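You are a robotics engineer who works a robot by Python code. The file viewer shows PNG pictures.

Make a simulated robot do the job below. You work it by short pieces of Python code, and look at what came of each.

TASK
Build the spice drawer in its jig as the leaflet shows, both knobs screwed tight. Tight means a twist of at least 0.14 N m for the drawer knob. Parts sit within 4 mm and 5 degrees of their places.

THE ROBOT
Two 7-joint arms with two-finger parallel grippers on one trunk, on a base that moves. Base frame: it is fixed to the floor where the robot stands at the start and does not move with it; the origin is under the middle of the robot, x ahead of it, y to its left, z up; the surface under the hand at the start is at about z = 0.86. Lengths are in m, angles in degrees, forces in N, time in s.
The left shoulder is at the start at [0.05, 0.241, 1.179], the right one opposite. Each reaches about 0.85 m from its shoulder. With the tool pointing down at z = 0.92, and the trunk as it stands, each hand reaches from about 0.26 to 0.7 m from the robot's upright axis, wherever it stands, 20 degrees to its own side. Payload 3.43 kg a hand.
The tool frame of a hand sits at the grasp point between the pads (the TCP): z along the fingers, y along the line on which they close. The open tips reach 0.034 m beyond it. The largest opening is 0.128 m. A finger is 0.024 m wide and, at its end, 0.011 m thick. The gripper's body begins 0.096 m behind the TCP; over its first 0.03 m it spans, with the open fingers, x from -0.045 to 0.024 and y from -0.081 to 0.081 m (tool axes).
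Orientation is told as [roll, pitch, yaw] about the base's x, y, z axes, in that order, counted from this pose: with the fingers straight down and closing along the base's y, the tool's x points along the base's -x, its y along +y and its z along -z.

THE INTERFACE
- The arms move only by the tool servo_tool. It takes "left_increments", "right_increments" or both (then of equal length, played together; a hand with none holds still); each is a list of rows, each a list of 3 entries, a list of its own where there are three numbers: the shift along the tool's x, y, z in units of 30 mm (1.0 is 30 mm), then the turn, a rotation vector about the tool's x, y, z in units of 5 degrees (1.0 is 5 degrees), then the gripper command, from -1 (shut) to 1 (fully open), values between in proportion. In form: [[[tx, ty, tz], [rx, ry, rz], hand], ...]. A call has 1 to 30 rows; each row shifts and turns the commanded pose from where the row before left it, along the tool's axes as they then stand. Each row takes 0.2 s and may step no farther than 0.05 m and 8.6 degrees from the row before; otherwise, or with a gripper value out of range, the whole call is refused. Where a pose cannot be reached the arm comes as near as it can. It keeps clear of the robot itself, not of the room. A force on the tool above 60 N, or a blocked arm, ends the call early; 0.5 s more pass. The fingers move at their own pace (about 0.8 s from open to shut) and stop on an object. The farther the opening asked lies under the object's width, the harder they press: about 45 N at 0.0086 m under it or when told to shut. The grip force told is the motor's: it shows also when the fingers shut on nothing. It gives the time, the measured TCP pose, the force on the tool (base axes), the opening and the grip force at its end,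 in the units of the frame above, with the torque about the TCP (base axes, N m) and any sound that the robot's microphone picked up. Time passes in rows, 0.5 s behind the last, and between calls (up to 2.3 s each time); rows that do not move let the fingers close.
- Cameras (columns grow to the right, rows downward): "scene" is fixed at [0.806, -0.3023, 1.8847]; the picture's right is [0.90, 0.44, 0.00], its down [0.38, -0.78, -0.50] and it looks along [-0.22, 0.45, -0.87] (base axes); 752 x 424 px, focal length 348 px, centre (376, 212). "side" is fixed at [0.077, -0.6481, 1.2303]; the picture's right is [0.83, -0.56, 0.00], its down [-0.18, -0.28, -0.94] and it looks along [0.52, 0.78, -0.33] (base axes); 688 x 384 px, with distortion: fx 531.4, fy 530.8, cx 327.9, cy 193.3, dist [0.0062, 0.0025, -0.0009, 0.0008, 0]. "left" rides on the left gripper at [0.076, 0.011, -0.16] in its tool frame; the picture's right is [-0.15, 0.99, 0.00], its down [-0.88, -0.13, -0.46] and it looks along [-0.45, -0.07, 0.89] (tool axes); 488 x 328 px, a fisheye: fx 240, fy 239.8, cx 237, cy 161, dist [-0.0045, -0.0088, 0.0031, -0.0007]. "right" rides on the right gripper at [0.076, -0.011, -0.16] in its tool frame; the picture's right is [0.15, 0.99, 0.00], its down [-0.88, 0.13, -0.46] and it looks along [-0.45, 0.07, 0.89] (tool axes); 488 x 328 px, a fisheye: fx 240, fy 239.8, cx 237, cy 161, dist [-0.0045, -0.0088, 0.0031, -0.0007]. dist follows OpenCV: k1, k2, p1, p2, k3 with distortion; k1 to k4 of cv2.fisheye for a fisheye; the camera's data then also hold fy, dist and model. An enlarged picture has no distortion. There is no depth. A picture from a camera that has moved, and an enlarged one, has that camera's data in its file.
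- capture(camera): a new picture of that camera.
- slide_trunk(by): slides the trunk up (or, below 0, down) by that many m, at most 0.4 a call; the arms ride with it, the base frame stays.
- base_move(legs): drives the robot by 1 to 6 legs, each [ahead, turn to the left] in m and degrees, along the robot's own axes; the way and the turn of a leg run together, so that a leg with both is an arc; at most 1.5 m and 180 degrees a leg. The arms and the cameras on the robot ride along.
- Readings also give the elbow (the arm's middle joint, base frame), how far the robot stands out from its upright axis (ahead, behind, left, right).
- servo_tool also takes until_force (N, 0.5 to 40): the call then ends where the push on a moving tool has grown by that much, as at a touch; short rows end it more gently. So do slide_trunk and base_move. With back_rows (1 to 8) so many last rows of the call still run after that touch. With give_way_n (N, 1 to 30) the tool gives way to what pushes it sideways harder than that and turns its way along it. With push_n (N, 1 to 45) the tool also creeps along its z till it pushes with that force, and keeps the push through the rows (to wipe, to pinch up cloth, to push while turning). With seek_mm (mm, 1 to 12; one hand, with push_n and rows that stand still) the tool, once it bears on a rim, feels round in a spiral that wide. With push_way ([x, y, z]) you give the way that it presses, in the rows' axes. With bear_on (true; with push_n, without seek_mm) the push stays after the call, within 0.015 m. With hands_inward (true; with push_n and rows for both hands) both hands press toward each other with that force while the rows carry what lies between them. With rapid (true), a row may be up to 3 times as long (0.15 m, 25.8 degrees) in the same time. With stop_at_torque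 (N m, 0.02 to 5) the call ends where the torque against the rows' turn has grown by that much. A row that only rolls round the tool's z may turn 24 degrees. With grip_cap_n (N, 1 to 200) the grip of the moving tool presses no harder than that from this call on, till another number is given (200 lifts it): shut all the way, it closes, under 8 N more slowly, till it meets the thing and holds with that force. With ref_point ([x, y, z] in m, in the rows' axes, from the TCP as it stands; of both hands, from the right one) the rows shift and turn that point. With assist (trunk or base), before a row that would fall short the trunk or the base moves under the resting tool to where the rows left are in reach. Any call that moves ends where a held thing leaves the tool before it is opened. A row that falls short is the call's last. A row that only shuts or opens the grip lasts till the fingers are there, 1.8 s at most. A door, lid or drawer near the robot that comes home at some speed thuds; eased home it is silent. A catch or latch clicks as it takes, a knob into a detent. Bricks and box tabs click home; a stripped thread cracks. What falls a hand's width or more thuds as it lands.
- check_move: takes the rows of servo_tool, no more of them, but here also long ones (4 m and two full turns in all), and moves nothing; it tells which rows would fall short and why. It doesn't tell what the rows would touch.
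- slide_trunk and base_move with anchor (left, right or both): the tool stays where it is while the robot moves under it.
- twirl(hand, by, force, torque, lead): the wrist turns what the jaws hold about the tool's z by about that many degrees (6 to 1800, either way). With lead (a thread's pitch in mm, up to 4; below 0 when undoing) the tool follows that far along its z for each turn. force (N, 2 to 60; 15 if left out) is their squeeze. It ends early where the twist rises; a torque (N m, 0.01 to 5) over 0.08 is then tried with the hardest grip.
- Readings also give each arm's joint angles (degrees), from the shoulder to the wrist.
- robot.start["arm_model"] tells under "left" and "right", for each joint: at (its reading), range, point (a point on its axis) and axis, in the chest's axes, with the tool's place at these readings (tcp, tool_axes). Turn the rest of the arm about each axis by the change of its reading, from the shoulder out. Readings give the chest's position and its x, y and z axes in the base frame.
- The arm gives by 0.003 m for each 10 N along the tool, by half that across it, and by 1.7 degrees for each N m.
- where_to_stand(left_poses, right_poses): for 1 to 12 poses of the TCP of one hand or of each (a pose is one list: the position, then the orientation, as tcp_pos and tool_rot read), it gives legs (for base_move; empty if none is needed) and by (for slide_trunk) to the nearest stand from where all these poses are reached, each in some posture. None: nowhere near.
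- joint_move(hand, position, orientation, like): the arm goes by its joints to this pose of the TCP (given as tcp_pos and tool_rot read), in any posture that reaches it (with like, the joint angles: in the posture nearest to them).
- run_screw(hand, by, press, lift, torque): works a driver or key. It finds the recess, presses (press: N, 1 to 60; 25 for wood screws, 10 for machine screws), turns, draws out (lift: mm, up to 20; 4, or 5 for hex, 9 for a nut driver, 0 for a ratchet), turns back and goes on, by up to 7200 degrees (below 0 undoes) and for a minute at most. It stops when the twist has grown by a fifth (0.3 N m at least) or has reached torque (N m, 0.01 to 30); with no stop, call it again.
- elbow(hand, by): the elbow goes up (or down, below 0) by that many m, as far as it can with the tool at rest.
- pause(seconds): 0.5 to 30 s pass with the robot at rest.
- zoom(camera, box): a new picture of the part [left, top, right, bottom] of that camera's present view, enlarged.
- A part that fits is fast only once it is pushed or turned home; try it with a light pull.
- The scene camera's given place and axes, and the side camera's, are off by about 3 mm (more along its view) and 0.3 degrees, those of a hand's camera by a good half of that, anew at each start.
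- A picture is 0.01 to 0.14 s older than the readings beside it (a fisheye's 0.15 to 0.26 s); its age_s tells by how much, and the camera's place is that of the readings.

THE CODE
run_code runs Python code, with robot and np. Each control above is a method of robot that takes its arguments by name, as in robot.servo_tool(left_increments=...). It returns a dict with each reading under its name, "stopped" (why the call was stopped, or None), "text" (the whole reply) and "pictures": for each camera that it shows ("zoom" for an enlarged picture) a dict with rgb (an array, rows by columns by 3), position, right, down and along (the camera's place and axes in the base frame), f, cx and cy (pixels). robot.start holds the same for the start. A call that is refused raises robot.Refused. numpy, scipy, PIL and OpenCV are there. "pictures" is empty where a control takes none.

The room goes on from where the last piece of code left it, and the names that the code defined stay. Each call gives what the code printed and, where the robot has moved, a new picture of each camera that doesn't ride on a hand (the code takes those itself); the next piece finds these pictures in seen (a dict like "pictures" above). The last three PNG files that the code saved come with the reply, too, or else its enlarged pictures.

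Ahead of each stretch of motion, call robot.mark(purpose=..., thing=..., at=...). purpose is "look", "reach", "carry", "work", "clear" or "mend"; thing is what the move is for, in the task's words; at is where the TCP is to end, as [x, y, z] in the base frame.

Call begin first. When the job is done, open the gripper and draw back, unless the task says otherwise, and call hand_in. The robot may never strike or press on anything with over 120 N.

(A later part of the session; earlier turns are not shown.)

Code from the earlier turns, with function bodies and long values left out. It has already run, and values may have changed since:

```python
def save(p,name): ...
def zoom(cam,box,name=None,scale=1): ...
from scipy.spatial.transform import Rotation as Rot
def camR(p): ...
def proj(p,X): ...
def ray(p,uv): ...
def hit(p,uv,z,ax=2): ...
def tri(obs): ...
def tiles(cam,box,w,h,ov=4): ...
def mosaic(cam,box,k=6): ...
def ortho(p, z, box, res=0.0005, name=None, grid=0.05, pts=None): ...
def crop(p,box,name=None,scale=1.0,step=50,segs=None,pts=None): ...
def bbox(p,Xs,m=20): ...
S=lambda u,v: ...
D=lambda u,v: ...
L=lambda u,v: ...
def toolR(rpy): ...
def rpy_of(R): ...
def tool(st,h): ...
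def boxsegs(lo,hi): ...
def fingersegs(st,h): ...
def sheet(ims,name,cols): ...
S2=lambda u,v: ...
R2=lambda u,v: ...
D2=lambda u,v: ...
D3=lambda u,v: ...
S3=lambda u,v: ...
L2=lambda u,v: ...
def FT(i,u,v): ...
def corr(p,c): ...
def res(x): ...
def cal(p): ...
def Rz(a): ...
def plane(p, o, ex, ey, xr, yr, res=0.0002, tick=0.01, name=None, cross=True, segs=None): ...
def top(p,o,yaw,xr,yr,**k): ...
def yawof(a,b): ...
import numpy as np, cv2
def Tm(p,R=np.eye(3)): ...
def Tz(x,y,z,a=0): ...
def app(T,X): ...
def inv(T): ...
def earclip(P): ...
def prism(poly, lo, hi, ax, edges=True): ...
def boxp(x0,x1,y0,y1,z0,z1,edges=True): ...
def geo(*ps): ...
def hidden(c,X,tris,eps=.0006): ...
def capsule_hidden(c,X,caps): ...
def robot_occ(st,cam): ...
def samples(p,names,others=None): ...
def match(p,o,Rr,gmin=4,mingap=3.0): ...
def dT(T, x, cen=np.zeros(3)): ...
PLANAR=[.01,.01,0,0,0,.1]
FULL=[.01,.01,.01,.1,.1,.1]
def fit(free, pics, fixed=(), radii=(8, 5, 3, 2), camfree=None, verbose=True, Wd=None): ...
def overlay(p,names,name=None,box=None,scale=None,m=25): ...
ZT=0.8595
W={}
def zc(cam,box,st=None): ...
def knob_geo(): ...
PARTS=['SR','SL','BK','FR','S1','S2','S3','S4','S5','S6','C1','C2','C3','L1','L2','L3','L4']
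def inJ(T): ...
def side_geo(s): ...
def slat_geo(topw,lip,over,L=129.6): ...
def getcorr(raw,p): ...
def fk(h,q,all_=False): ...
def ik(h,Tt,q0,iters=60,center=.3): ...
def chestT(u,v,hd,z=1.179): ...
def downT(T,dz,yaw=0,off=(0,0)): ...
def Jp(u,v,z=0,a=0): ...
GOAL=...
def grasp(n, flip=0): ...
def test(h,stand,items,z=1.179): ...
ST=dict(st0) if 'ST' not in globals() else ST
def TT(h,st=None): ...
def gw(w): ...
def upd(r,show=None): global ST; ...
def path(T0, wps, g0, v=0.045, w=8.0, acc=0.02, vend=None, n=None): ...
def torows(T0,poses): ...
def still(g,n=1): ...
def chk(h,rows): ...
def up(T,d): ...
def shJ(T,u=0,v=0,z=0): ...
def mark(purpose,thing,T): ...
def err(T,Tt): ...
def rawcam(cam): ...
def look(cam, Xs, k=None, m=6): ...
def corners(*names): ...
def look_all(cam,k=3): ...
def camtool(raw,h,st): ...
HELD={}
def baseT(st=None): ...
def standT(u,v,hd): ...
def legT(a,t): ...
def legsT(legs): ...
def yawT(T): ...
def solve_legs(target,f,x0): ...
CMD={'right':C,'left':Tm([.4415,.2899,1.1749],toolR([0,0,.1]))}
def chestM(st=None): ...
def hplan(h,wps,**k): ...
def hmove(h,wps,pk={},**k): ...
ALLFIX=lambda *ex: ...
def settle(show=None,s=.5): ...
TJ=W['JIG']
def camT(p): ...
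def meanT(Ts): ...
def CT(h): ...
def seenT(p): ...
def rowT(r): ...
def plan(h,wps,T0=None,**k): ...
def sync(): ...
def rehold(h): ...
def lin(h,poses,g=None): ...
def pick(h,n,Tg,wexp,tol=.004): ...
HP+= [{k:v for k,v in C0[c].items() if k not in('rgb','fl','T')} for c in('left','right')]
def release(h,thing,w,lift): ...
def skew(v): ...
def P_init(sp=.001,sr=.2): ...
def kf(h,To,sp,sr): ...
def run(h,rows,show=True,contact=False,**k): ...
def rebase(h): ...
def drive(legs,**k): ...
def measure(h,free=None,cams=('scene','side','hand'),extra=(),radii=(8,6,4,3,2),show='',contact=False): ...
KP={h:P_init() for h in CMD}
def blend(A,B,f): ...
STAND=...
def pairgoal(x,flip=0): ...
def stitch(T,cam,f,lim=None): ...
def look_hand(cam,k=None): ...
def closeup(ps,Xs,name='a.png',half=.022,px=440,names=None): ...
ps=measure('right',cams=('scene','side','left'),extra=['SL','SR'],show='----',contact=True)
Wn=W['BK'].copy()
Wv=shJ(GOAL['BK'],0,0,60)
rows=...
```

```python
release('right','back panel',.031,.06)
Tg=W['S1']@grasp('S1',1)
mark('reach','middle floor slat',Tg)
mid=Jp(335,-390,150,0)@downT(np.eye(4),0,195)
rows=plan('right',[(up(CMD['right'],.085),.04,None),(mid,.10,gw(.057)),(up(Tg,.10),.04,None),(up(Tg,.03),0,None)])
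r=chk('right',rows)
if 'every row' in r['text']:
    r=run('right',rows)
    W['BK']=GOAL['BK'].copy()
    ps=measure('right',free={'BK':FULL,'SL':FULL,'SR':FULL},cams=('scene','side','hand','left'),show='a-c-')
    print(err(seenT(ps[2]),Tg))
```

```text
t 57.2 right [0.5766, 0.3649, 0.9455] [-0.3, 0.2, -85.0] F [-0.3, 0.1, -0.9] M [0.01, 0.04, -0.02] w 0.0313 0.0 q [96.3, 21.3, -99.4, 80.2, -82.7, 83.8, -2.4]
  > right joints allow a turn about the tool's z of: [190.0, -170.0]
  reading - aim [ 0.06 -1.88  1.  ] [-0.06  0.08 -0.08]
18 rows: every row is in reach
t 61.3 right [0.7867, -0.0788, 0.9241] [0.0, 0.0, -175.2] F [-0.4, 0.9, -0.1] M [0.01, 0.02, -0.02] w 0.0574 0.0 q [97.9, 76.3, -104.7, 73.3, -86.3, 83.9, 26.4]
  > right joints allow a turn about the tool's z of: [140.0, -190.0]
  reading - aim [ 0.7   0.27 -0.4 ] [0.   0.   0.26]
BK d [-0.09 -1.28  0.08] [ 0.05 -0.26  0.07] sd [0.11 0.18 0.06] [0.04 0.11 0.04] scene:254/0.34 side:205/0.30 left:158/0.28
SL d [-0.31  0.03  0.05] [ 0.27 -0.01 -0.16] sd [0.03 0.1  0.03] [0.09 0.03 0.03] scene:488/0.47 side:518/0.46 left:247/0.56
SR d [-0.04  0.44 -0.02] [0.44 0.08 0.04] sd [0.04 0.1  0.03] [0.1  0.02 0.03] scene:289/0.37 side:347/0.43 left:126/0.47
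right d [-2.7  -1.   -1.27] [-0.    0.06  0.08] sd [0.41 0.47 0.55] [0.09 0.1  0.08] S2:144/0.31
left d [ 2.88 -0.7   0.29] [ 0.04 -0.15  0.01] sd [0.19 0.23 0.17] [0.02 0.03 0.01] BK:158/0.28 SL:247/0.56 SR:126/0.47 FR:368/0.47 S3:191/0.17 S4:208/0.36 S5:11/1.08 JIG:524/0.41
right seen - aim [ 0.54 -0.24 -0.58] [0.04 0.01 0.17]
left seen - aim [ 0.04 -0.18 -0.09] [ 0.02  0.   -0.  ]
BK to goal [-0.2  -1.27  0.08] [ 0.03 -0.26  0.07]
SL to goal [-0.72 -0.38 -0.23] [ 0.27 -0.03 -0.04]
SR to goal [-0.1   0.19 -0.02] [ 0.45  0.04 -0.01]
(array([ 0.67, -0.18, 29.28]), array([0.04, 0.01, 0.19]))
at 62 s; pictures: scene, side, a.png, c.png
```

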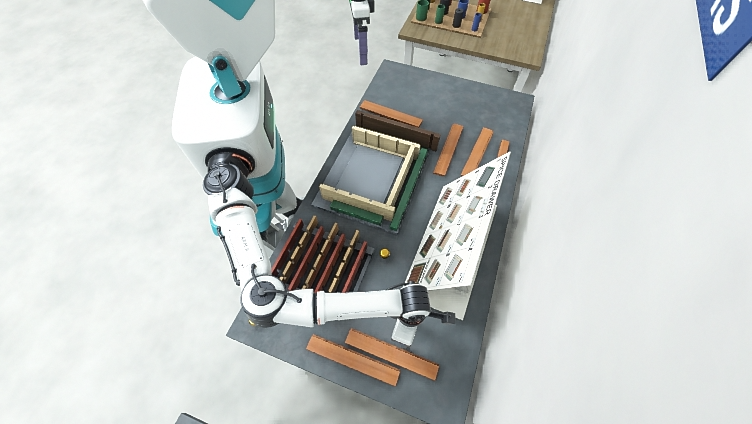

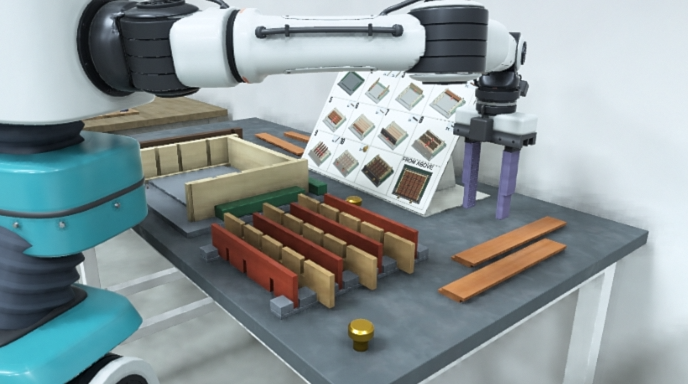

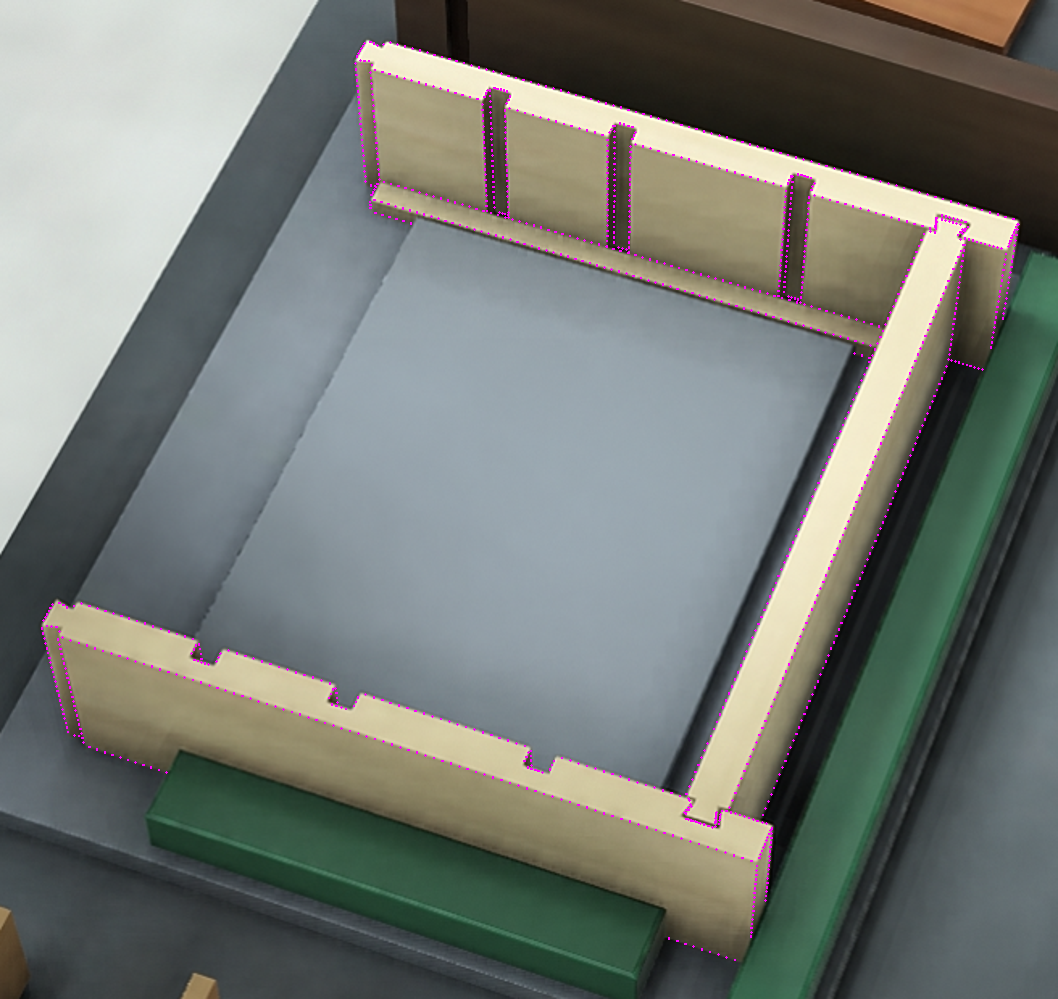

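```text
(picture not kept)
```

```python
print(r['text'])
pa=look('scene',corners(*PARTS,'LEAF'));pb=look('side',np.r_[corners('S1','S2','LEAF','K2','RACK')])
ortho(pa,0.8695,[0.5,0.98,-0.3,0.1],0.0005,'b.png')
overlay(pa,PARTS,'a.png')
crop(pb,bbox(pb,np.r_[corners('S1','S2')],150),'c.png',1.0,0);
```

```text
time: 61.3
left_tcp_pos: [0.2966, 0.6351, 1.1756]
left_tool_rot: [0.0, 0.0, 34.7]
left_force: [0.4, 0.9, -0.3]
left_ft_torque: [-0.04, -0.03, -0.01]
left_grip_width: 0.1281
left_gripper_force: 0.0
left_joint angles: [-33.4, 135.5, 51.2, 91.3, 126.9, -95.5, 35.1]
left_elbow: [-0.0012, 0.619, 1.3725]
right_tcp_pos: [0.7867, -0.0788, 0.9241]
right_tool_rot: [0.0, 0.0, -175.2]
right_force: [-0.4, 0.9, -0.1]
right_ft_torque: [0.01, 0.02, -0.02]
right_grip_width: 0.0574
right_gripper_force: 0.0
right_joint angles: [97.9, 76.3, -104.7, 73.3, -86.3, 83.9, 26.4]
right_elbow: [0.5219, -0.2156, 1.1922]
right joints allow a turn about the tool's z of: [140.0, -190.0]
trunk travel left (down, up): [-0.352, 0.049]
robot x, y, heading: [0.0977, 0.1476, 34.8]
stands out: [0.534, 0.28, 0.521, 0.645]
chest position: [0.0976, 0.146, 1.1838]
chest axes: [[0.8227, 0.5684, 0.0], [-0.5684, 0.8227, 0.0], [0.0, 0.0, 1.0]]
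at 62 s; pictures: b.png, a.png, c.png
```

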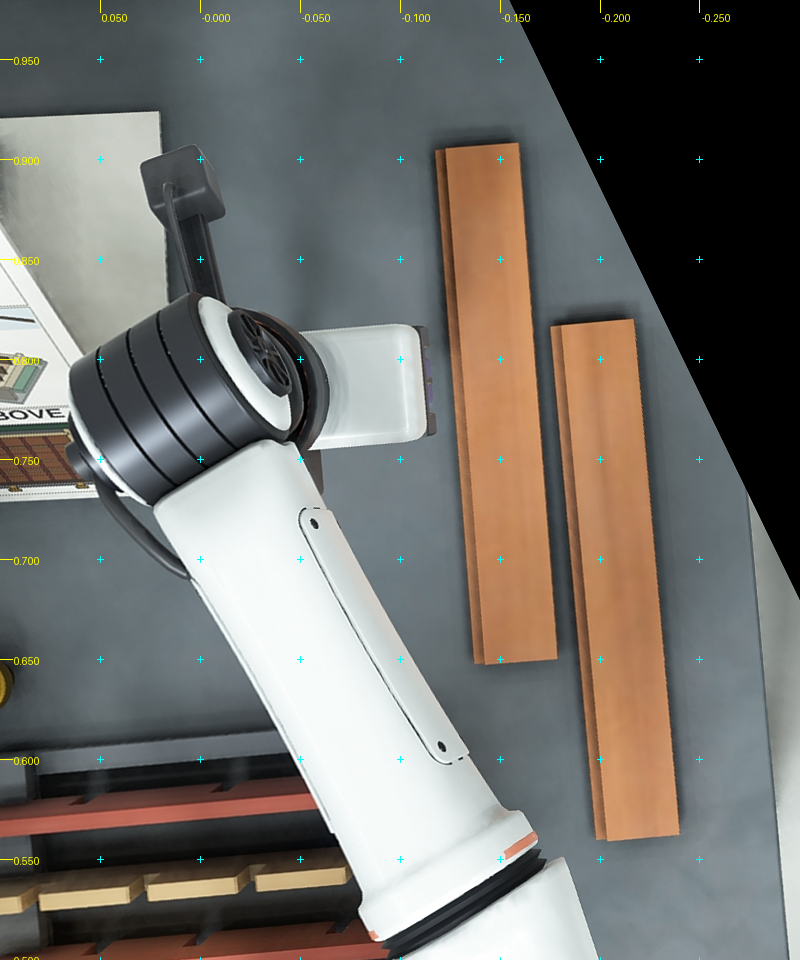

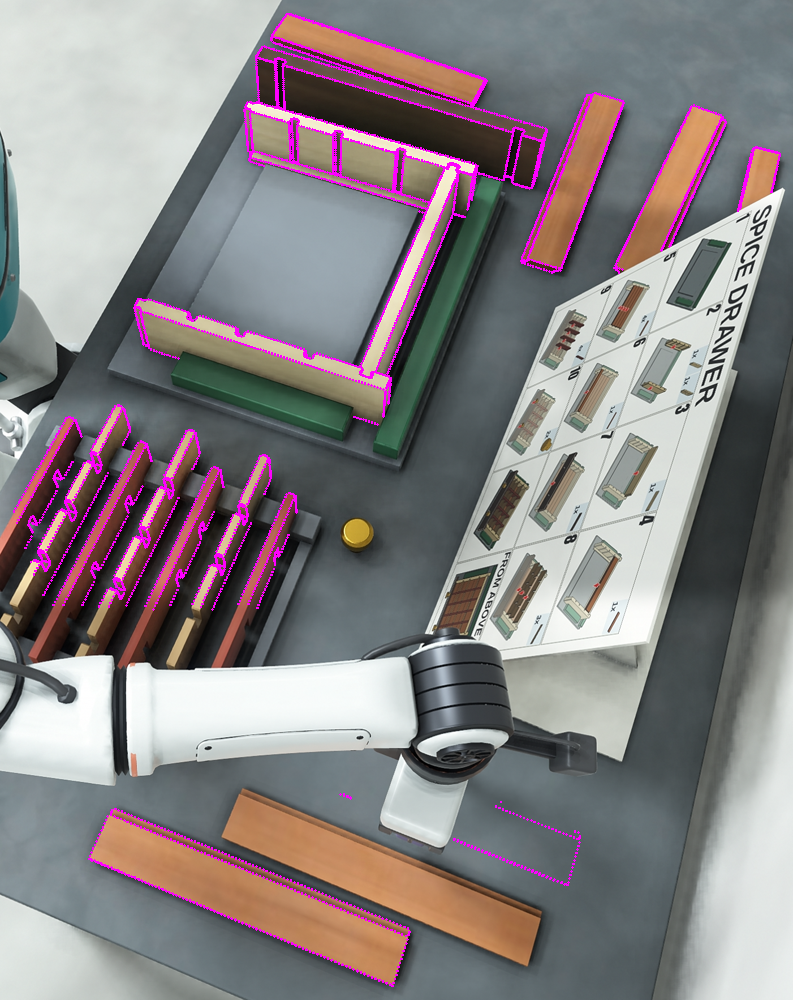

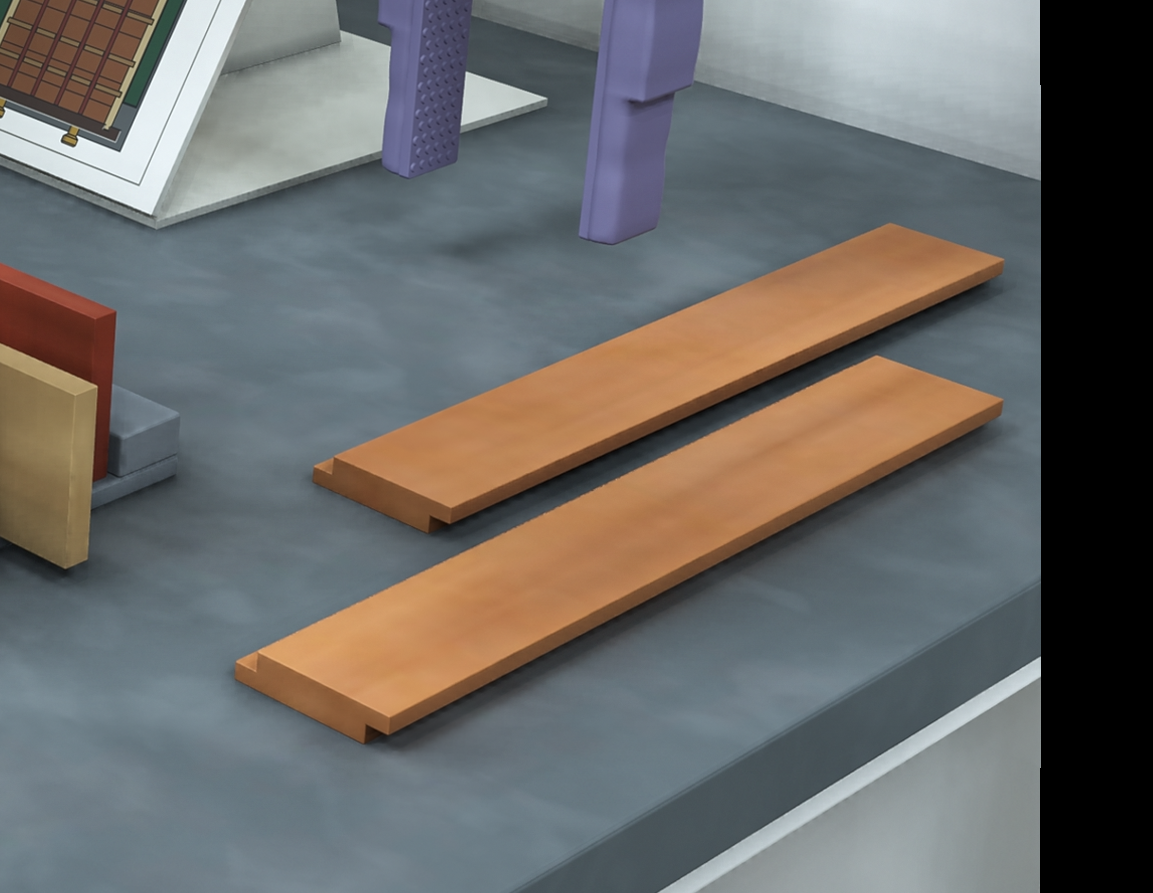

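```python
W['S1']=Tz(.7785,-.1687,ZT,-90+4.3)
out=fit({'S1':PLANAR,'S2':PLANAR},[pa,pb],radii=(8,6,4,3,2));print(inJ(W['S1']),inJ(W['S2']))
for n in('SL','SR','BK'):
    m=app(W[n],[0,0,.05]);W[n]=Tz(m[0],m[1],GOAL['SR'][2,3],yawT(W[n]))
W['BK']=pairgoal(.1025,1)
Tg=W['S3']@grasp('S3',0)
Tp=up(Tg,.13)
Cc=chestM()
q,e,pts=ik('left',inv(Cc)@Tp,[88,39,-96,76,90,-83,2]);print(q,e)
q0=np.array(ST['left_joint angles'])
for f in np.linspace(0,1,11):
    E,pts,axs=fk('left',q0+(q-q0)*f,True);print(round(f,1),app(inv(TJ)@Cc,E[:3,3]),app(inv(TJ)@Cc,pts[3]),np.round(E[:3,2],2))
r=chk('left',plan('left',[(Tp,0,None)]))
```

```text
S1 d [ 1.26 -0.08  0.  ] [0.   0.   0.06] sd [0.06 0.04 0.  ] [0.   0.   0.03] scene:131/0.21 side:309/0.33
S2 d [-0.03 -0.04  0.  ] [0. 0. 0.] sd [0.05 0.04 0.  ] [0.   0.   0.02] scene:194/0.22 side:227/0.23
(array([ 413.  , -551.18,  -12.04]), array([  0.  ,   0.  , -90.73])) (array([ 320.1 , -602.58,  -12.04]), array([  0.,   0., -90.]))
span 275.3333617830288
[102.3271  39.9228 -96.0165  75.2842  98.6338 -94.27     1.1539] 1.1557649328454646e-16
0.0 [0.0027 0.2922 0.3043] [-0.2953  0.3048  0.4991] [ 0. -0. -1.]
0.1 [-0.0569  0.3749  0.3179] [-0.3645  0.3091  0.487 ] [ 0.08 -0.03 -1.  ]
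0.2 [-0.1168  0.4311  0.303 ] [-0.4194  0.3129  0.4538] [ 0.14 -0.1  -0.98]
0.3 [-0.1565  0.4614  0.262 ] [-0.4529  0.3188  0.4061] [ 0.17 -0.2  -0.96]
0.4 [-0.1632  0.4685  0.2075] [-0.4609  0.3279  0.3535] [ 0.18 -0.32 -0.93]
0.5 [-0.1365  0.4559  0.1554] [-0.4434  0.3396  0.3063] [ 0.14 -0.43 -0.89]
0.6 [-0.0861  0.4286  0.1183] [-0.4042  0.352   0.2737] [ 0.08 -0.49 -0.87]
0.7 [-0.0266  0.3929  0.1011] [-0.3505  0.3617  0.2624] [ 0.   -0.49 -0.87]
0.8 [0.0294 0.3579 0.1024] [-0.2912  0.3649  0.2752] [-0.06 -0.4  -0.91]
0.9 [0.0748 0.3336 0.1194] [-0.2355  0.3579  0.3106] [-0.07 -0.24 -0.97]
1.0 [0.1083 0.3283 0.153 ] [-0.1912  0.338   0.3637] [ 0.  0. -1.]
7 rows: every row is in reach
at 62 s; pictures: scene, side
```

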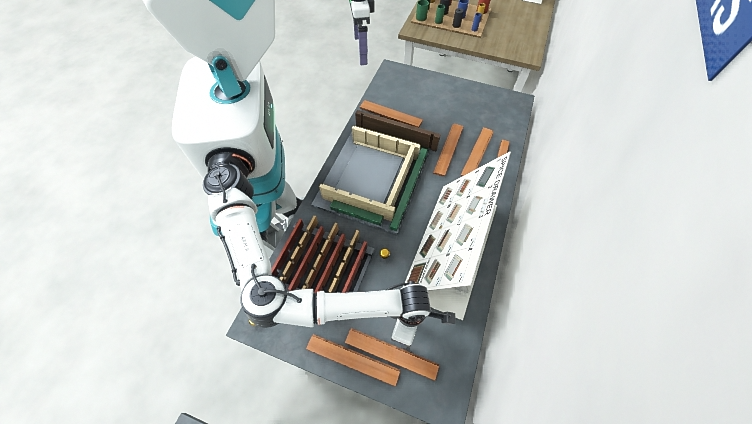

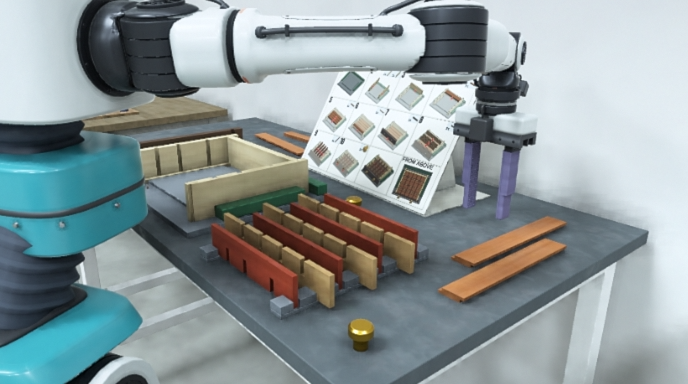

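```python
Tpl=GOAL['S3']@grasp('S3',0)
rows=torows(CMD['left'],[(Tp,0.),(Tg,0.),(Tp,0.),(up(shJ(Tpl,-25),.12),0.),(shJ(Tpl,-25),0.)])
r=chk('left',rows)
```

```text
5 rows: left hand would fall short: row 2, 4, 5 (row 2: joint 1, 2 at its end (1 is at the shoulder); short by 0.033 m and 0.0 degrees; another posture of the arm reaches the last pose; with assist the robot looks for a place from which the rows are in reach)
at 62 s; pictures: scene, side
```

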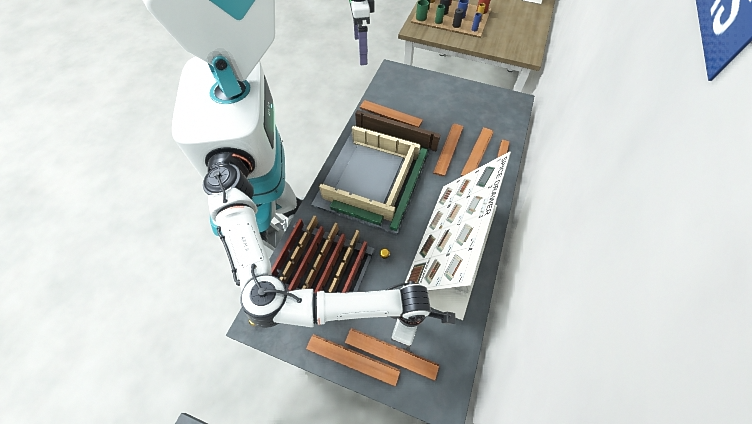

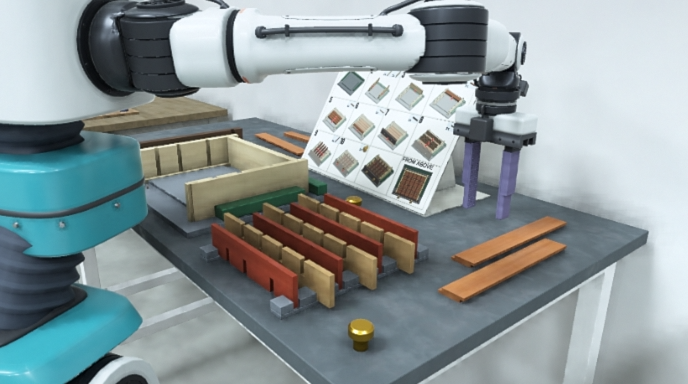

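```python
Tp=up(Tg,.15)
q,e,pts=ik('left',inv(Cc)@Tp,[88,39,-96,76,90,-83,2])
mark('reach','first floor slat',Tg)
try:
    r=upd(robot.joint_move(hand='left',position=Tp[:3,3].tolist(),orientation=rpy_of(Tp[:3,:3]).tolist(),like=q.tolist()),'left')
    CMD['left']=Tp.copy();KP['left']=P_init(.001,.1);print(err(TT('left'),Tp))
except robot.Refused as ex: print(ex)
```

```text
t 67.3 left [0.3992, 0.6802, 1.0443] [-0.1, 0.3, 0.5] F [0.2, 0.1, 0.3] M [0.01, 0.03, -0.05] w 0.1281 0.1 q [102.2, 39.2, -91.6, 73.5, 97.5, -98.8, 0.7]
(array([ 1.13, -0.08, -0.2 ]), array([-0.08,  0.31, -0.11]))
at 67 s; pictures: scene, side
```

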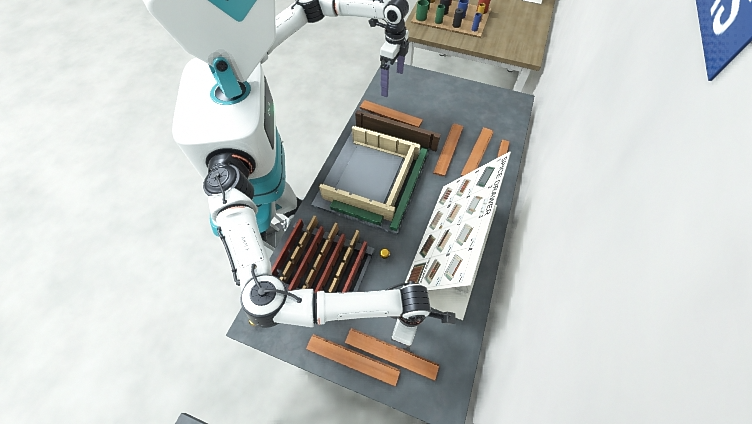

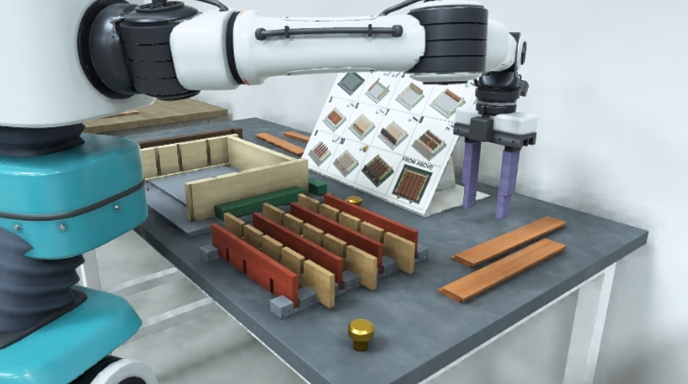

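```python
def CT(h):
    d={}
    for p in HP:
        if p['cam']==h: d[tuple(np.round(p['st'][h+'_tcp_pos'],4))+tuple(p['st'][h+'_tool_rot'])]=inv(TT(h,p['st']))@camT(p)
    return meanT(list(d.values()))
Wb=W['S3'].copy()
ps=measure('left',free={'S3':PLANAR})
print(CT('left'),CT('right'))
def pick_slat(h,n,Tg,width,via=()):
    g=gw(width+.013)
    rows=plan(h,[(T,b,g) for T,b in via]+[(up(Tg,.04),.02,g),(up(Tg,.006),0,g)],v=.035,vend=.006)
    r=run(h,rows)
    if r.get('stopped'): return False
    rows=torows(CMD[h],[(up(Tg,z/1000),g) for z in(4,2,.5,-1,-2.5,-4,-5.5)])
    r=run(h,rows,until_force=3,contact=True)
    print('touch at',err(CMD[h],Tg))
    if not r.get('stopped'): return False
    r=run(h,still(-1.),contact=True);w=ST[h+'_grip_width']
    HELD[h]=(n,inv(Tg@Tm([0,0,.001]))@W[n]);print('grip',w)
    return abs(w-width)<.004
if np.abs(err(W['S3'],Wb)[0]).max()<2:
    Tg=W['S3']@grasp('S3',0)
    ok=pick_slat('left','S3',Tg,.0487)
```

```text
S3 d [-0.01  0.15  0.  ] [ 0.    0.   -0.02] sd [0.08 0.08 0.  ] [0.   0.   0.04] scene:160/0.29 left:290/0.16
left d [ 1.68 -1.72 -1.32] [ 0.09 -0.07  0.03] sd [0.21 0.21 0.11] [0.03 0.03 0.02] S3:290/0.16 SL:188/0.60 BK:20/0.62 FR:286/0.71 JIG:229/0.79
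left seen - aim [-0.15  0.19  0.08] [-0.03  0.22 -0.12]
S3 to goal [-143.65  304.21  -19.64] [  0.    0.  -94.5]
[[-0.1461 -0.8809 -0.4501  0.0778]
 [ 0.9893 -0.1302 -0.0664  0.0123]
 [-0.0001 -0.455   0.8905 -0.1566]
 [ 0.      0.      0.      1.    ]] [[ 0.1448 -0.8816 -0.4493  0.0765]
 [ 0.9895  0.1288  0.0662 -0.0129]
 [-0.0004 -0.4541  0.8909 -0.1622]
 [ 0.      0.      0.      1.    ]]
t 70.0 left [0.3991, 0.6801, 0.8996] [0.0, 0.1, 0.3] F [0.3, 0.3, -0.3] M [0.01, -0.02, -0.02] w 0.0618 0.0 q [87.8, 40.5, -95.5, 76.2, 90.1, -83.0, 1.6]
  > left joints allow a turn about the tool's z of: [170.0, -170.0]
  reading - aim [ 1.01 -0.32 -0.9 ] [ 0.01  0.1  -0.3 ]
t 71.8 left [0.3983, 0.6794, 0.8952] [0.1, 0.1, 0.3] F [-0.5, -0.4, -0.3] M [0.05, -0.02, 0.01] w 0.0618 0.0 q [87.1, 40.3, -95.5, 76.0, 89.7, -82.5, 1.7]
STOPPED stopped in row 6 (left hand): the force on the tool changed by as much as was asked; the commanded pose now lies on the row's line, as far along as the tool got
  > left joints allow a turn about the tool's z of: [170.0, -170.0]
  > stopped in row 6 (left hand): the force on the tool changed by as much as was asked; the commanded pose now lies on the row's line, as far along as the tool got
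  reading - aim [ 0.15 -0.95  0.  ] [ 0.11  0.09 -0.3 ]
touch at (array([-0. , -0. ,  0.7]), array([0., 0., 0.]))
t 72.9 left [0.3983, 0.6794, 0.8953] [0.1, 0.1, 0.3] F [0.0, 0.5, 0.6] M [-0.01, 0.0, 0.0] w 0.0475 45.0 q [87.1, 40.3, -95.5, 76.1, 89.6, -82.5, 1.7]
  > left joints allow a turn about the tool's z of: [170.0, -170.0]
  reading - aim [ 0.15 -0.95  0.1 ] [ 0.11  0.09 -0.3 ]
grip 0.0475
at 73 s; pictures: scene, side, a.png
```

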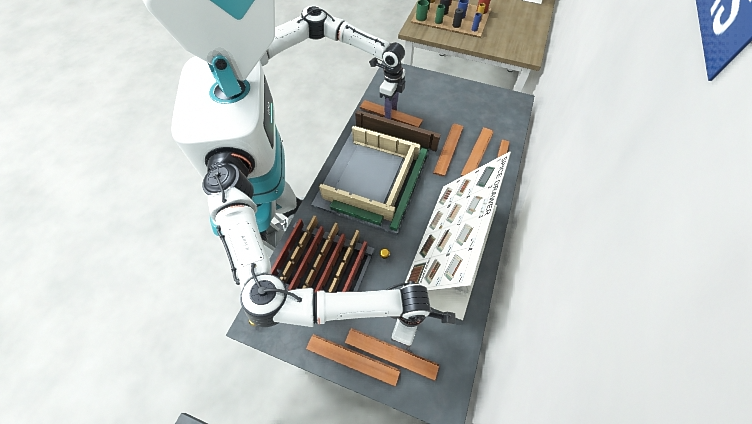

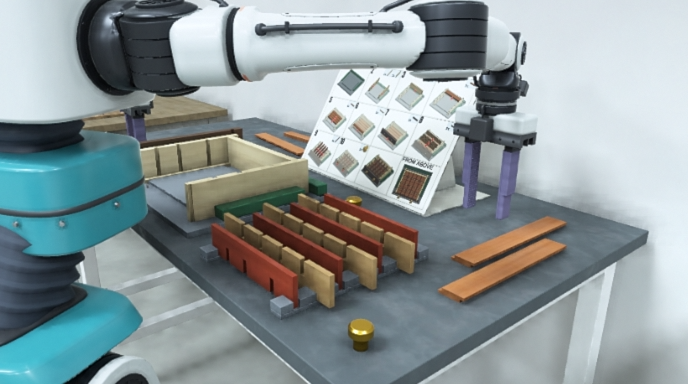

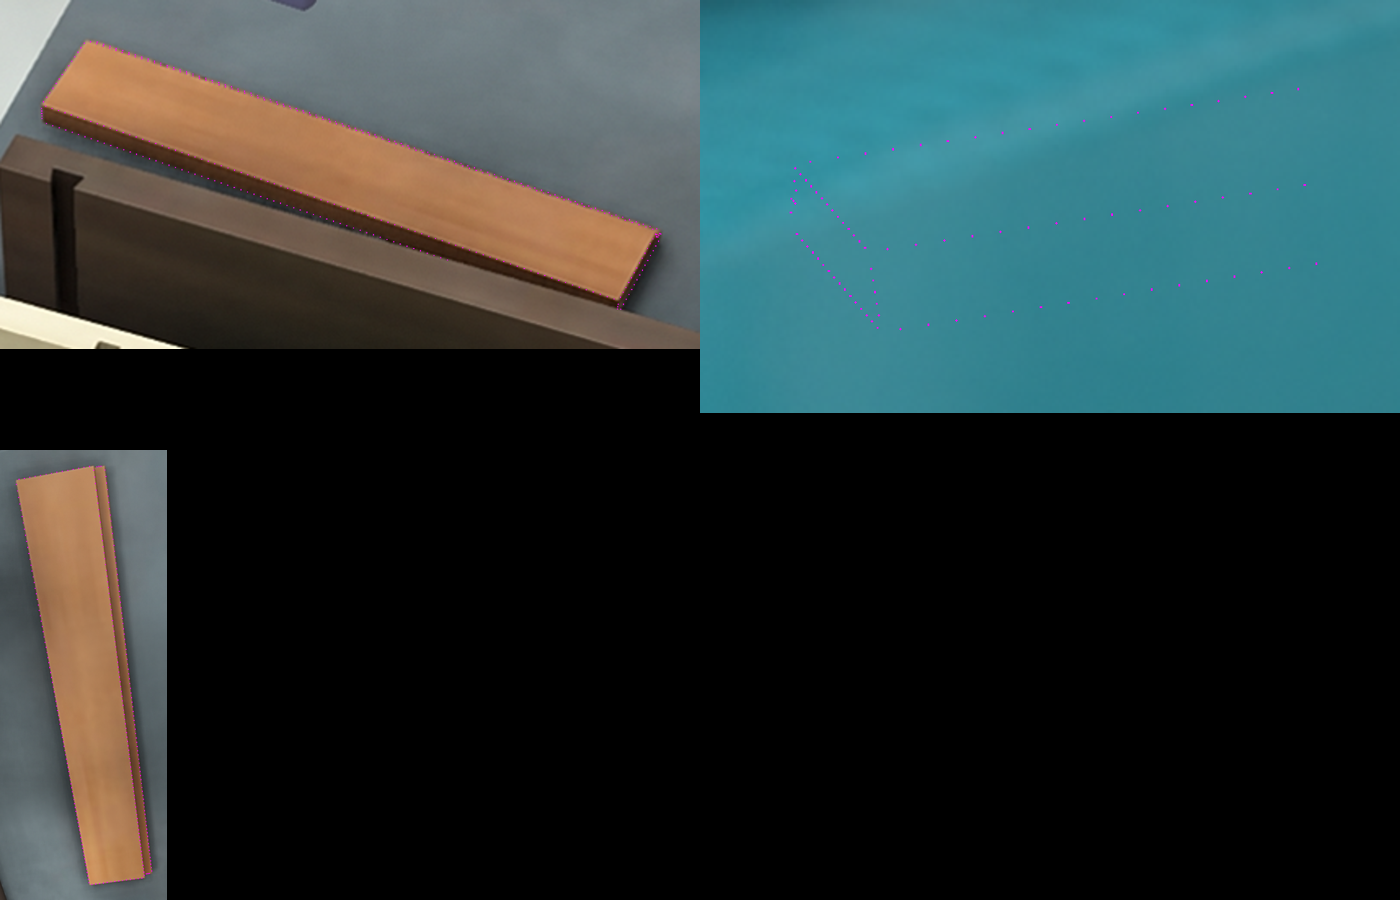

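```python
SW={'S1':.0427,'S2':.0427,'S4':.0427,'S5':.0427,'S3':.0487,'S6':.0289}
def Rabout(ax,a,c):
    R=Rot.from_euler(ax,a,degrees=True).as_matrix();c=np.array(c,float);return Tm(c-R@c,R)
def vmid(u):
    o=[]
    for n in('SL','SR'):
        A=inv(TJ)@W[n];o.append(app(A,[u/1000-A[0,3],0,.05])[1]*1000)
    return np.mean(o),o[0]-o[1]-15
def slatpose(n,u,z,roll=0,tilt=0,yaw=0):
    v=vmid(u-20)[0]
    return Jp(u,v,z,yaw)@Rabout('y',-tilt,[-SW[n],0,0])@Rabout('x',roll,[0,0,.00475])
print([vmid(u) for u in(30,100,200,250)])
mark('carry','first floor slat',slatpose('S3',223,7.5)@grasp('S3',0))
wps=[(up(W['S3'],.125),.05),(Jp(200,150,118,-35),.08),(slatpose('S3',223,118,-9),.02),(slatpose('S3',223,97,-9),0)]
rows=hplan('left',wps);r=chk('left',rows)
if 'every row' in r['text']:
    r=run('left',rows)
    ps=measure('left',extra=['SL','SR'])
    print(err(W['S3'],slatpose('S3',223,97,-9)),inv(HELD['left'][1])[:3,3])
```

```text
[(np.float64(-0.35500242442036267), np.float64(260.43674286446355)), (np.float64(-0.3826560602553002), np.float64(260.4046051864203)), (np.float64(-0.4221612543051947), np.float64(260.35869421778716)), (np.float64(-0.44191385133015615), np.float64(260.3357387334706))]
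17 rows: every row is in reach
t 76.7 left [0.5178, 0.3665, 1.0024] [-0.2, 9.2, 95.1] F [0.1, 0.1, 0.2] M [0.02, -0.03, -0.02] w 0.0475 44.8 q [97.0, 4.8, -90.3, 72.8, 103.6, -86.4, 128.6]
  > left joints allow a turn about the tool's z of: [300.0, -40.0]
  reading - aim [0.99 1.11 0.22] [-0.2  -0.2   0.03]
S3 d [ 0.26  2.76 -0.72] [ 0.07 -0.57  0.29] sd [0.04 0.05 0.07] [0.02 0.11 0.03] scene:263/0.26 side:300/0.81 left:205/0.37
left d [ 1.51  0.71 -0.22] [ 0.03 -0.18 -0.09] sd [0.07 0.09 0.04] [0.02 0.01 0.01] S3:205/0.37 SR:439/0.78 SL:66/0.70 BK:175/0.58 S4:36/0.30 S5:54/0.25 S6:8/0.11 C2:3/1.32 C3:10/0.73 JIG:363/0.
left seen - aim [ 1.38  2.69 -0.4 ] [-0.15 -0.03  0.03]
S3 to goal [-26.5    1.56  88.74] [-8.98 -0.59  0.24]
(array([ 0.5 ,  2.73, -0.72]), array([ 0.02, -0.57,  0.29])) [-0.0236 -0.0016  0.0347]
at 77 s; pictures: scene, side, a.png
```

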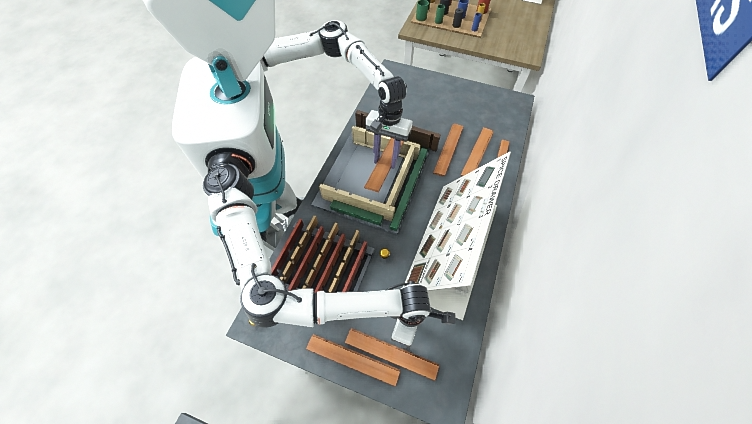

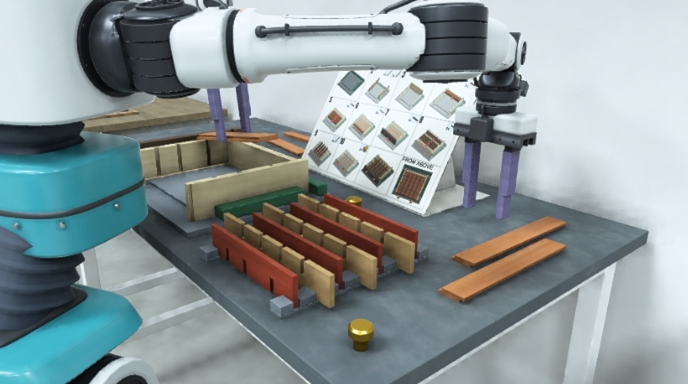

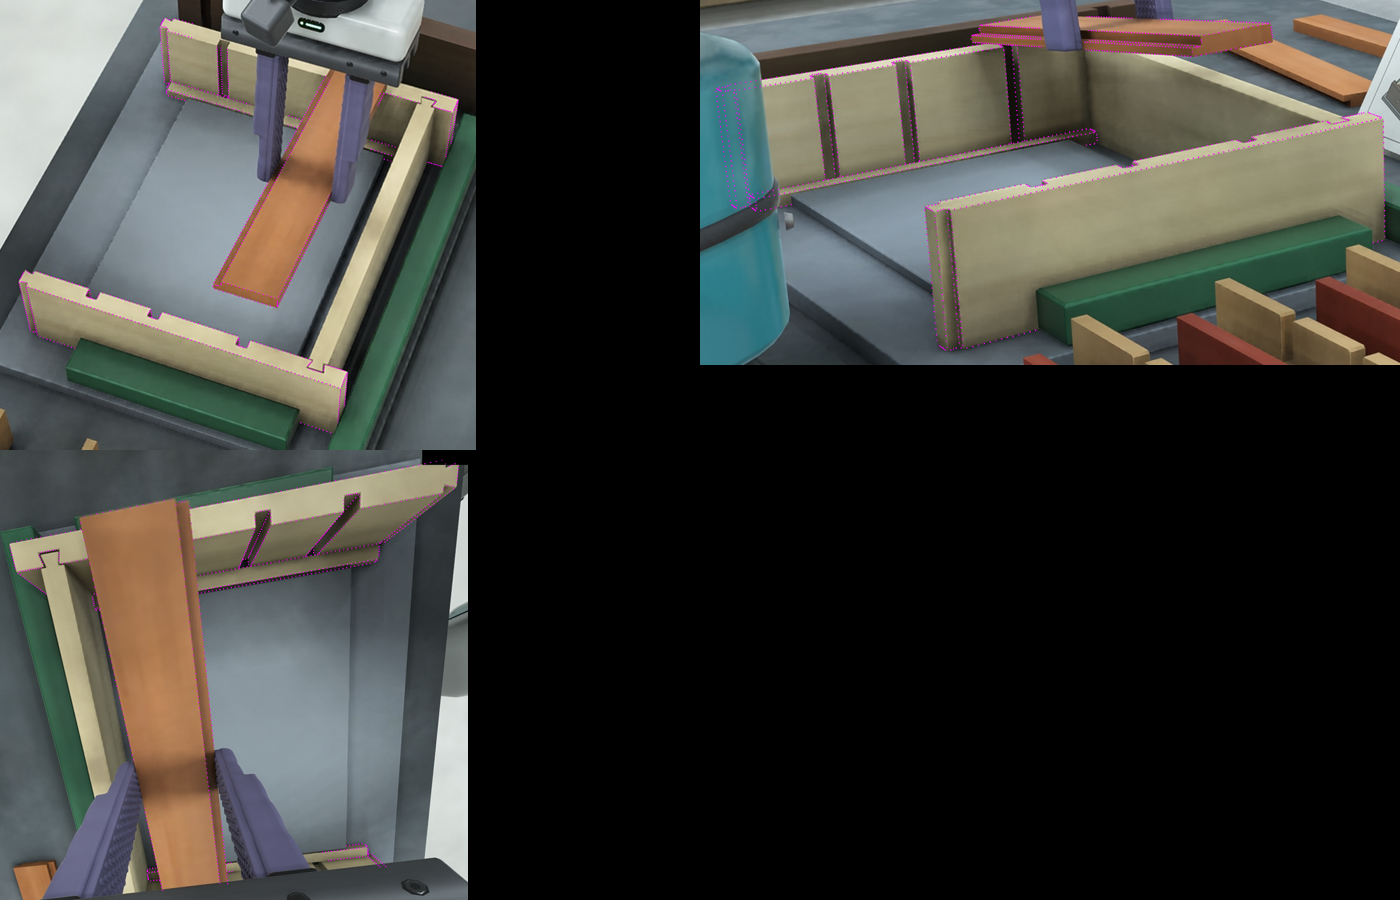

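```python
n='S3';U=221
poses=[blend(W[n],slatpose(n,U,95,-9),.6),slatpose(n,U,93,-9)]+[slatpose(n,U,z,r_) for z,r_ in((88,-9),(78,-9),(68,-9),(58,-9),(50,-9),(44,-9),(36,-7),(28,-4.5),(20,-2),(14,-.5),(11,0),(9,0),(7.5,0),(6,0),(4.5,0),(3,0))]
rows=lin('left',poses);r=chk('left',rows)
r=run('left',rows,until_force=3.5,contact=True)
print(err(W[n],slatpose(n,U,7.5)))
ps=measure('left',extra=['SL','SR'],contact=True)
print(err(W[n],slatpose(n,U,7.5)))
```

```text
18 rows: every row is in reach
t 81.4 left [0.5136, 0.3587, 0.9271] [0.6, 1.3, 95.0] F [-0.5, 0.9, 0.1] M [0.0, 0.0, 0.01] w 0.0475 44.9 q [92.6, -0.3, -97.7, 72.5, 96.2, -83.1, 132.5]
STOPPED stopped in row 13 (left hand): the force on the tool changed by as much as was asked; the commanded pose now lies on the row's line, as far along as the tool got
  > left joints allow a turn about the tool's z of: [300.0, -40.0]
  > stopped in row 13 (left hand): the force on the tool changed by as much as was asked; the commanded pose now lies on the row's line, as far along as the tool got
  reading - aim [-2.65 -0.94  0.08] [-0.74  0.04  0.02]
(array([-0.  ,  0.54, 13.25]), array([-0.5,  0. ,  0. ]))
S3 d [-1.27 -1.41 -0.59] [0.1  0.07 0.04] sd [0.05 0.11 0.12] [0.08 0.16 0.03] scene:138/0.35 side:150/0.62 left:196/0.68
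left d [1.44 1.9  1.18] [-0.57 -0.25 -0.14] sd [0.07 0.07 0.03] [0.02 0.01 0.01] S3:196/0.68 SR:341/1.08 BK:165/0.56 S4:45/0.38 JIG:267/0.80
left seen - aim [-0.77  0.68 -0.57] [-0.55  0.15 -0.01]
S3 to goal [-30.39  -1.17  12.57] [-0.39  0.06  0.04]
(array([-1.39, -0.74, 12.67]), array([-0.39,  0.06,  0.04]))
at 82 s; pictures: scene, side, a.png
```

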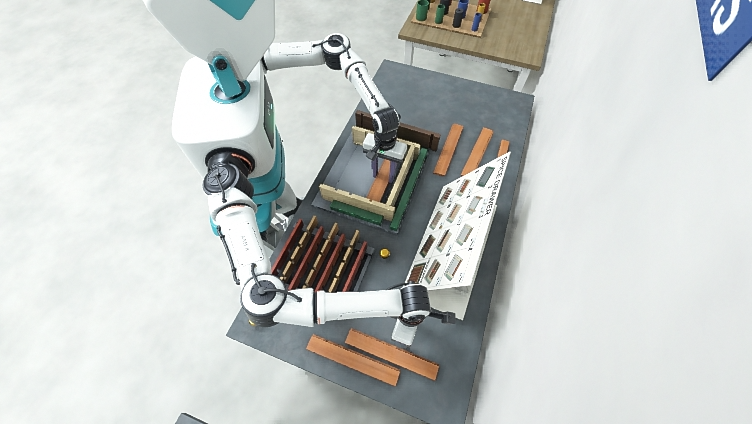

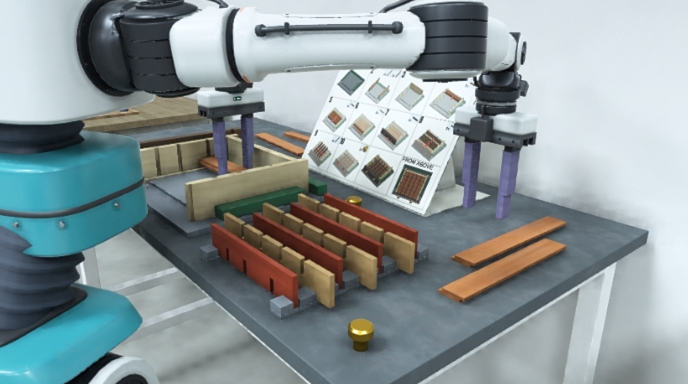

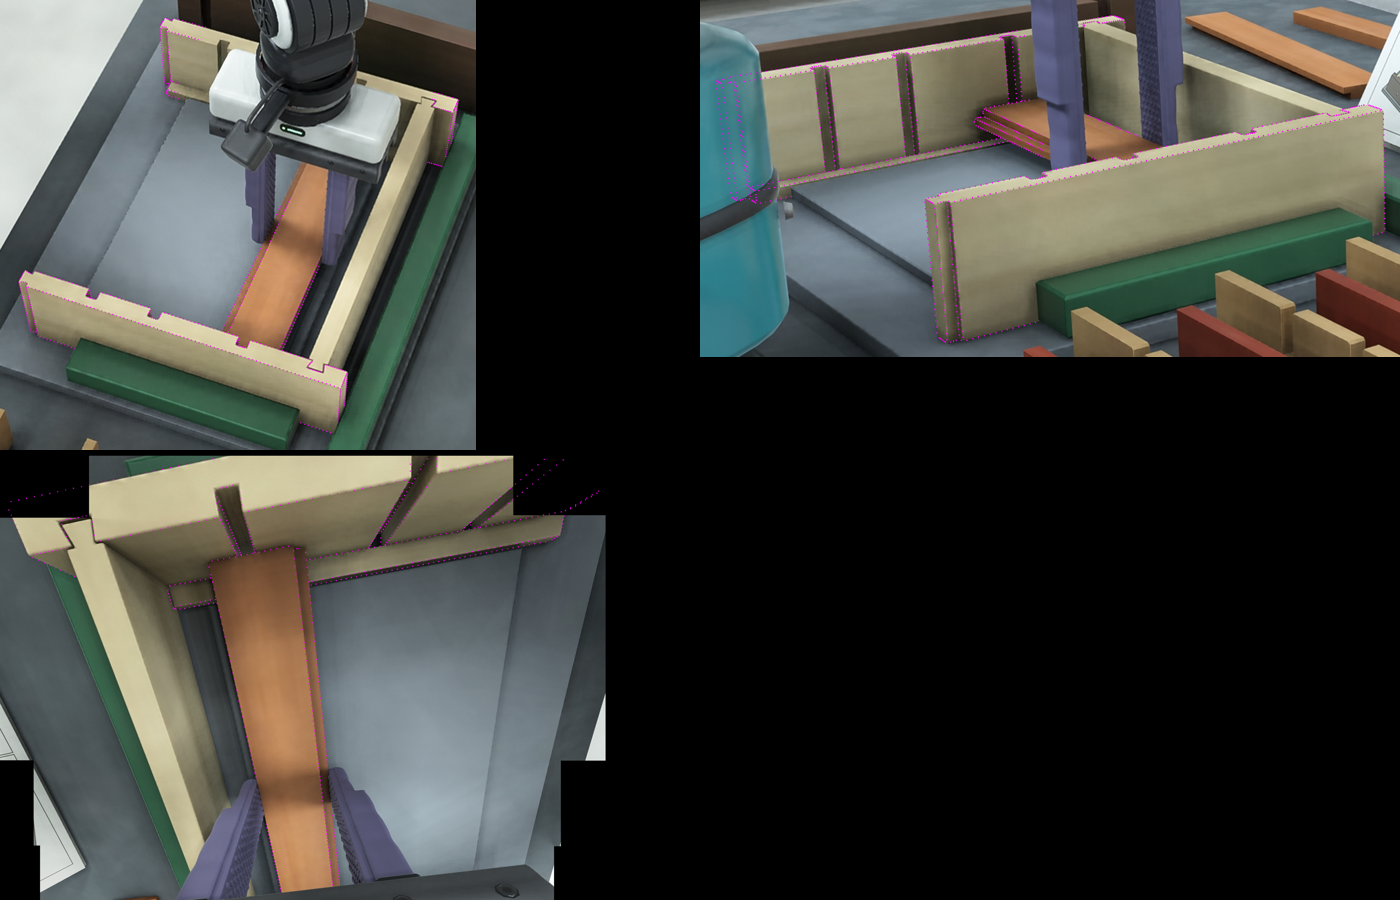

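```python
poses=[blend(W[n],slatpose(n,U-1,16,0),.6)]+[slatpose(n,U-1,z,0) for z in(14,11,9,7.5,6,4.5,3)]
r=run('left',lin('left',poses),until_force=4,contact=True)
ps=measure('left',extra=['SL','SR'],contact=True,free={'SR':STAND,'SL':STAND})
print(err(W[n],slatpose(n,U,7.5)),inv(W[n])@seenT(ps[2]))
```

```text
t 83.8 left [0.5158, 0.3593, 0.9142] [0.7, 0.1, 95.0] F [0.4, -0.3, 0.2] M [0.04, -0.01, -0.04] w 0.0475 44.9 q [91.6, -1.1, -98.7, 71.9, 94.8, -82.6, 132.8]
STOPPED stopped in row 7 (left hand): the force on the tool changed by as much as was asked; the commanded pose now lies on the row's line, as far along as the tool got
  > left joints allow a turn about the tool's z of: [300.0, -40.0]
  > stopped in row 7 (left hand): the force on the tool changed by as much as was asked; the commanded pose now lies on the row's line, as far along as the tool got
  reading - aim [-0.76 -1.06 -0.  ] [0.07 0.19 0.06]
S3 d [ 1.09 -1.32  2.66] [-0.23 -1.29  0.35] sd [0.14 1.07 0.32] [0.12 0.46 0.03] scene:120/0.47 side:114/0.69 left:188/0.31
SR d [-0.08 -0.17  0.02] [ 0.    0.   -0.04] sd [0.04 0.05 0.03] [0.   0.   0.02] scene:282/0.39 side:342/0.62 left:65/1.37
SL d [-0.03  0.09 -0.22] [0.  0.  0.1] sd [0.04 0.1  0.04] [0.   0.   0.04] scene:133/0.49 side:423/0.51
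left d [1.64 1.15 0.5 ] [-0.25 -0.23  0.39] sd [0.13 0.15 0.06] [0.04 0.03 0.02] S3:188/0.31 SR:65/1.37 BK:27/0.94 S4:28/0.81 JIG:206/1.14
left seen - aim [ 0.03 -0.82  1.16] [-0.21  0.02  0.35]
S3 to goal [-29.03  -1.84   2.44] [-0.35 -1.27  0.35]
SR to goal [-0.16 -0.36  0.02] [ 0.    0.   -0.05]
SL to goal [-0.77 -0.52 -0.22] [0.   0.   0.07]
(array([-0.03, -1.4 ,  2.54]), array([-0.35, -1.27,  0.35])) [[-0.0028 -0.9995 -0.0314 -0.0224]
 [-1.      0.0028 -0.0004  0.0003]
 [ 0.0005  0.0314 -0.9995  0.0343]
 [ 0.      0.      0.      1.    ]]
at 84 s; pictures: scene, side, a.png
```

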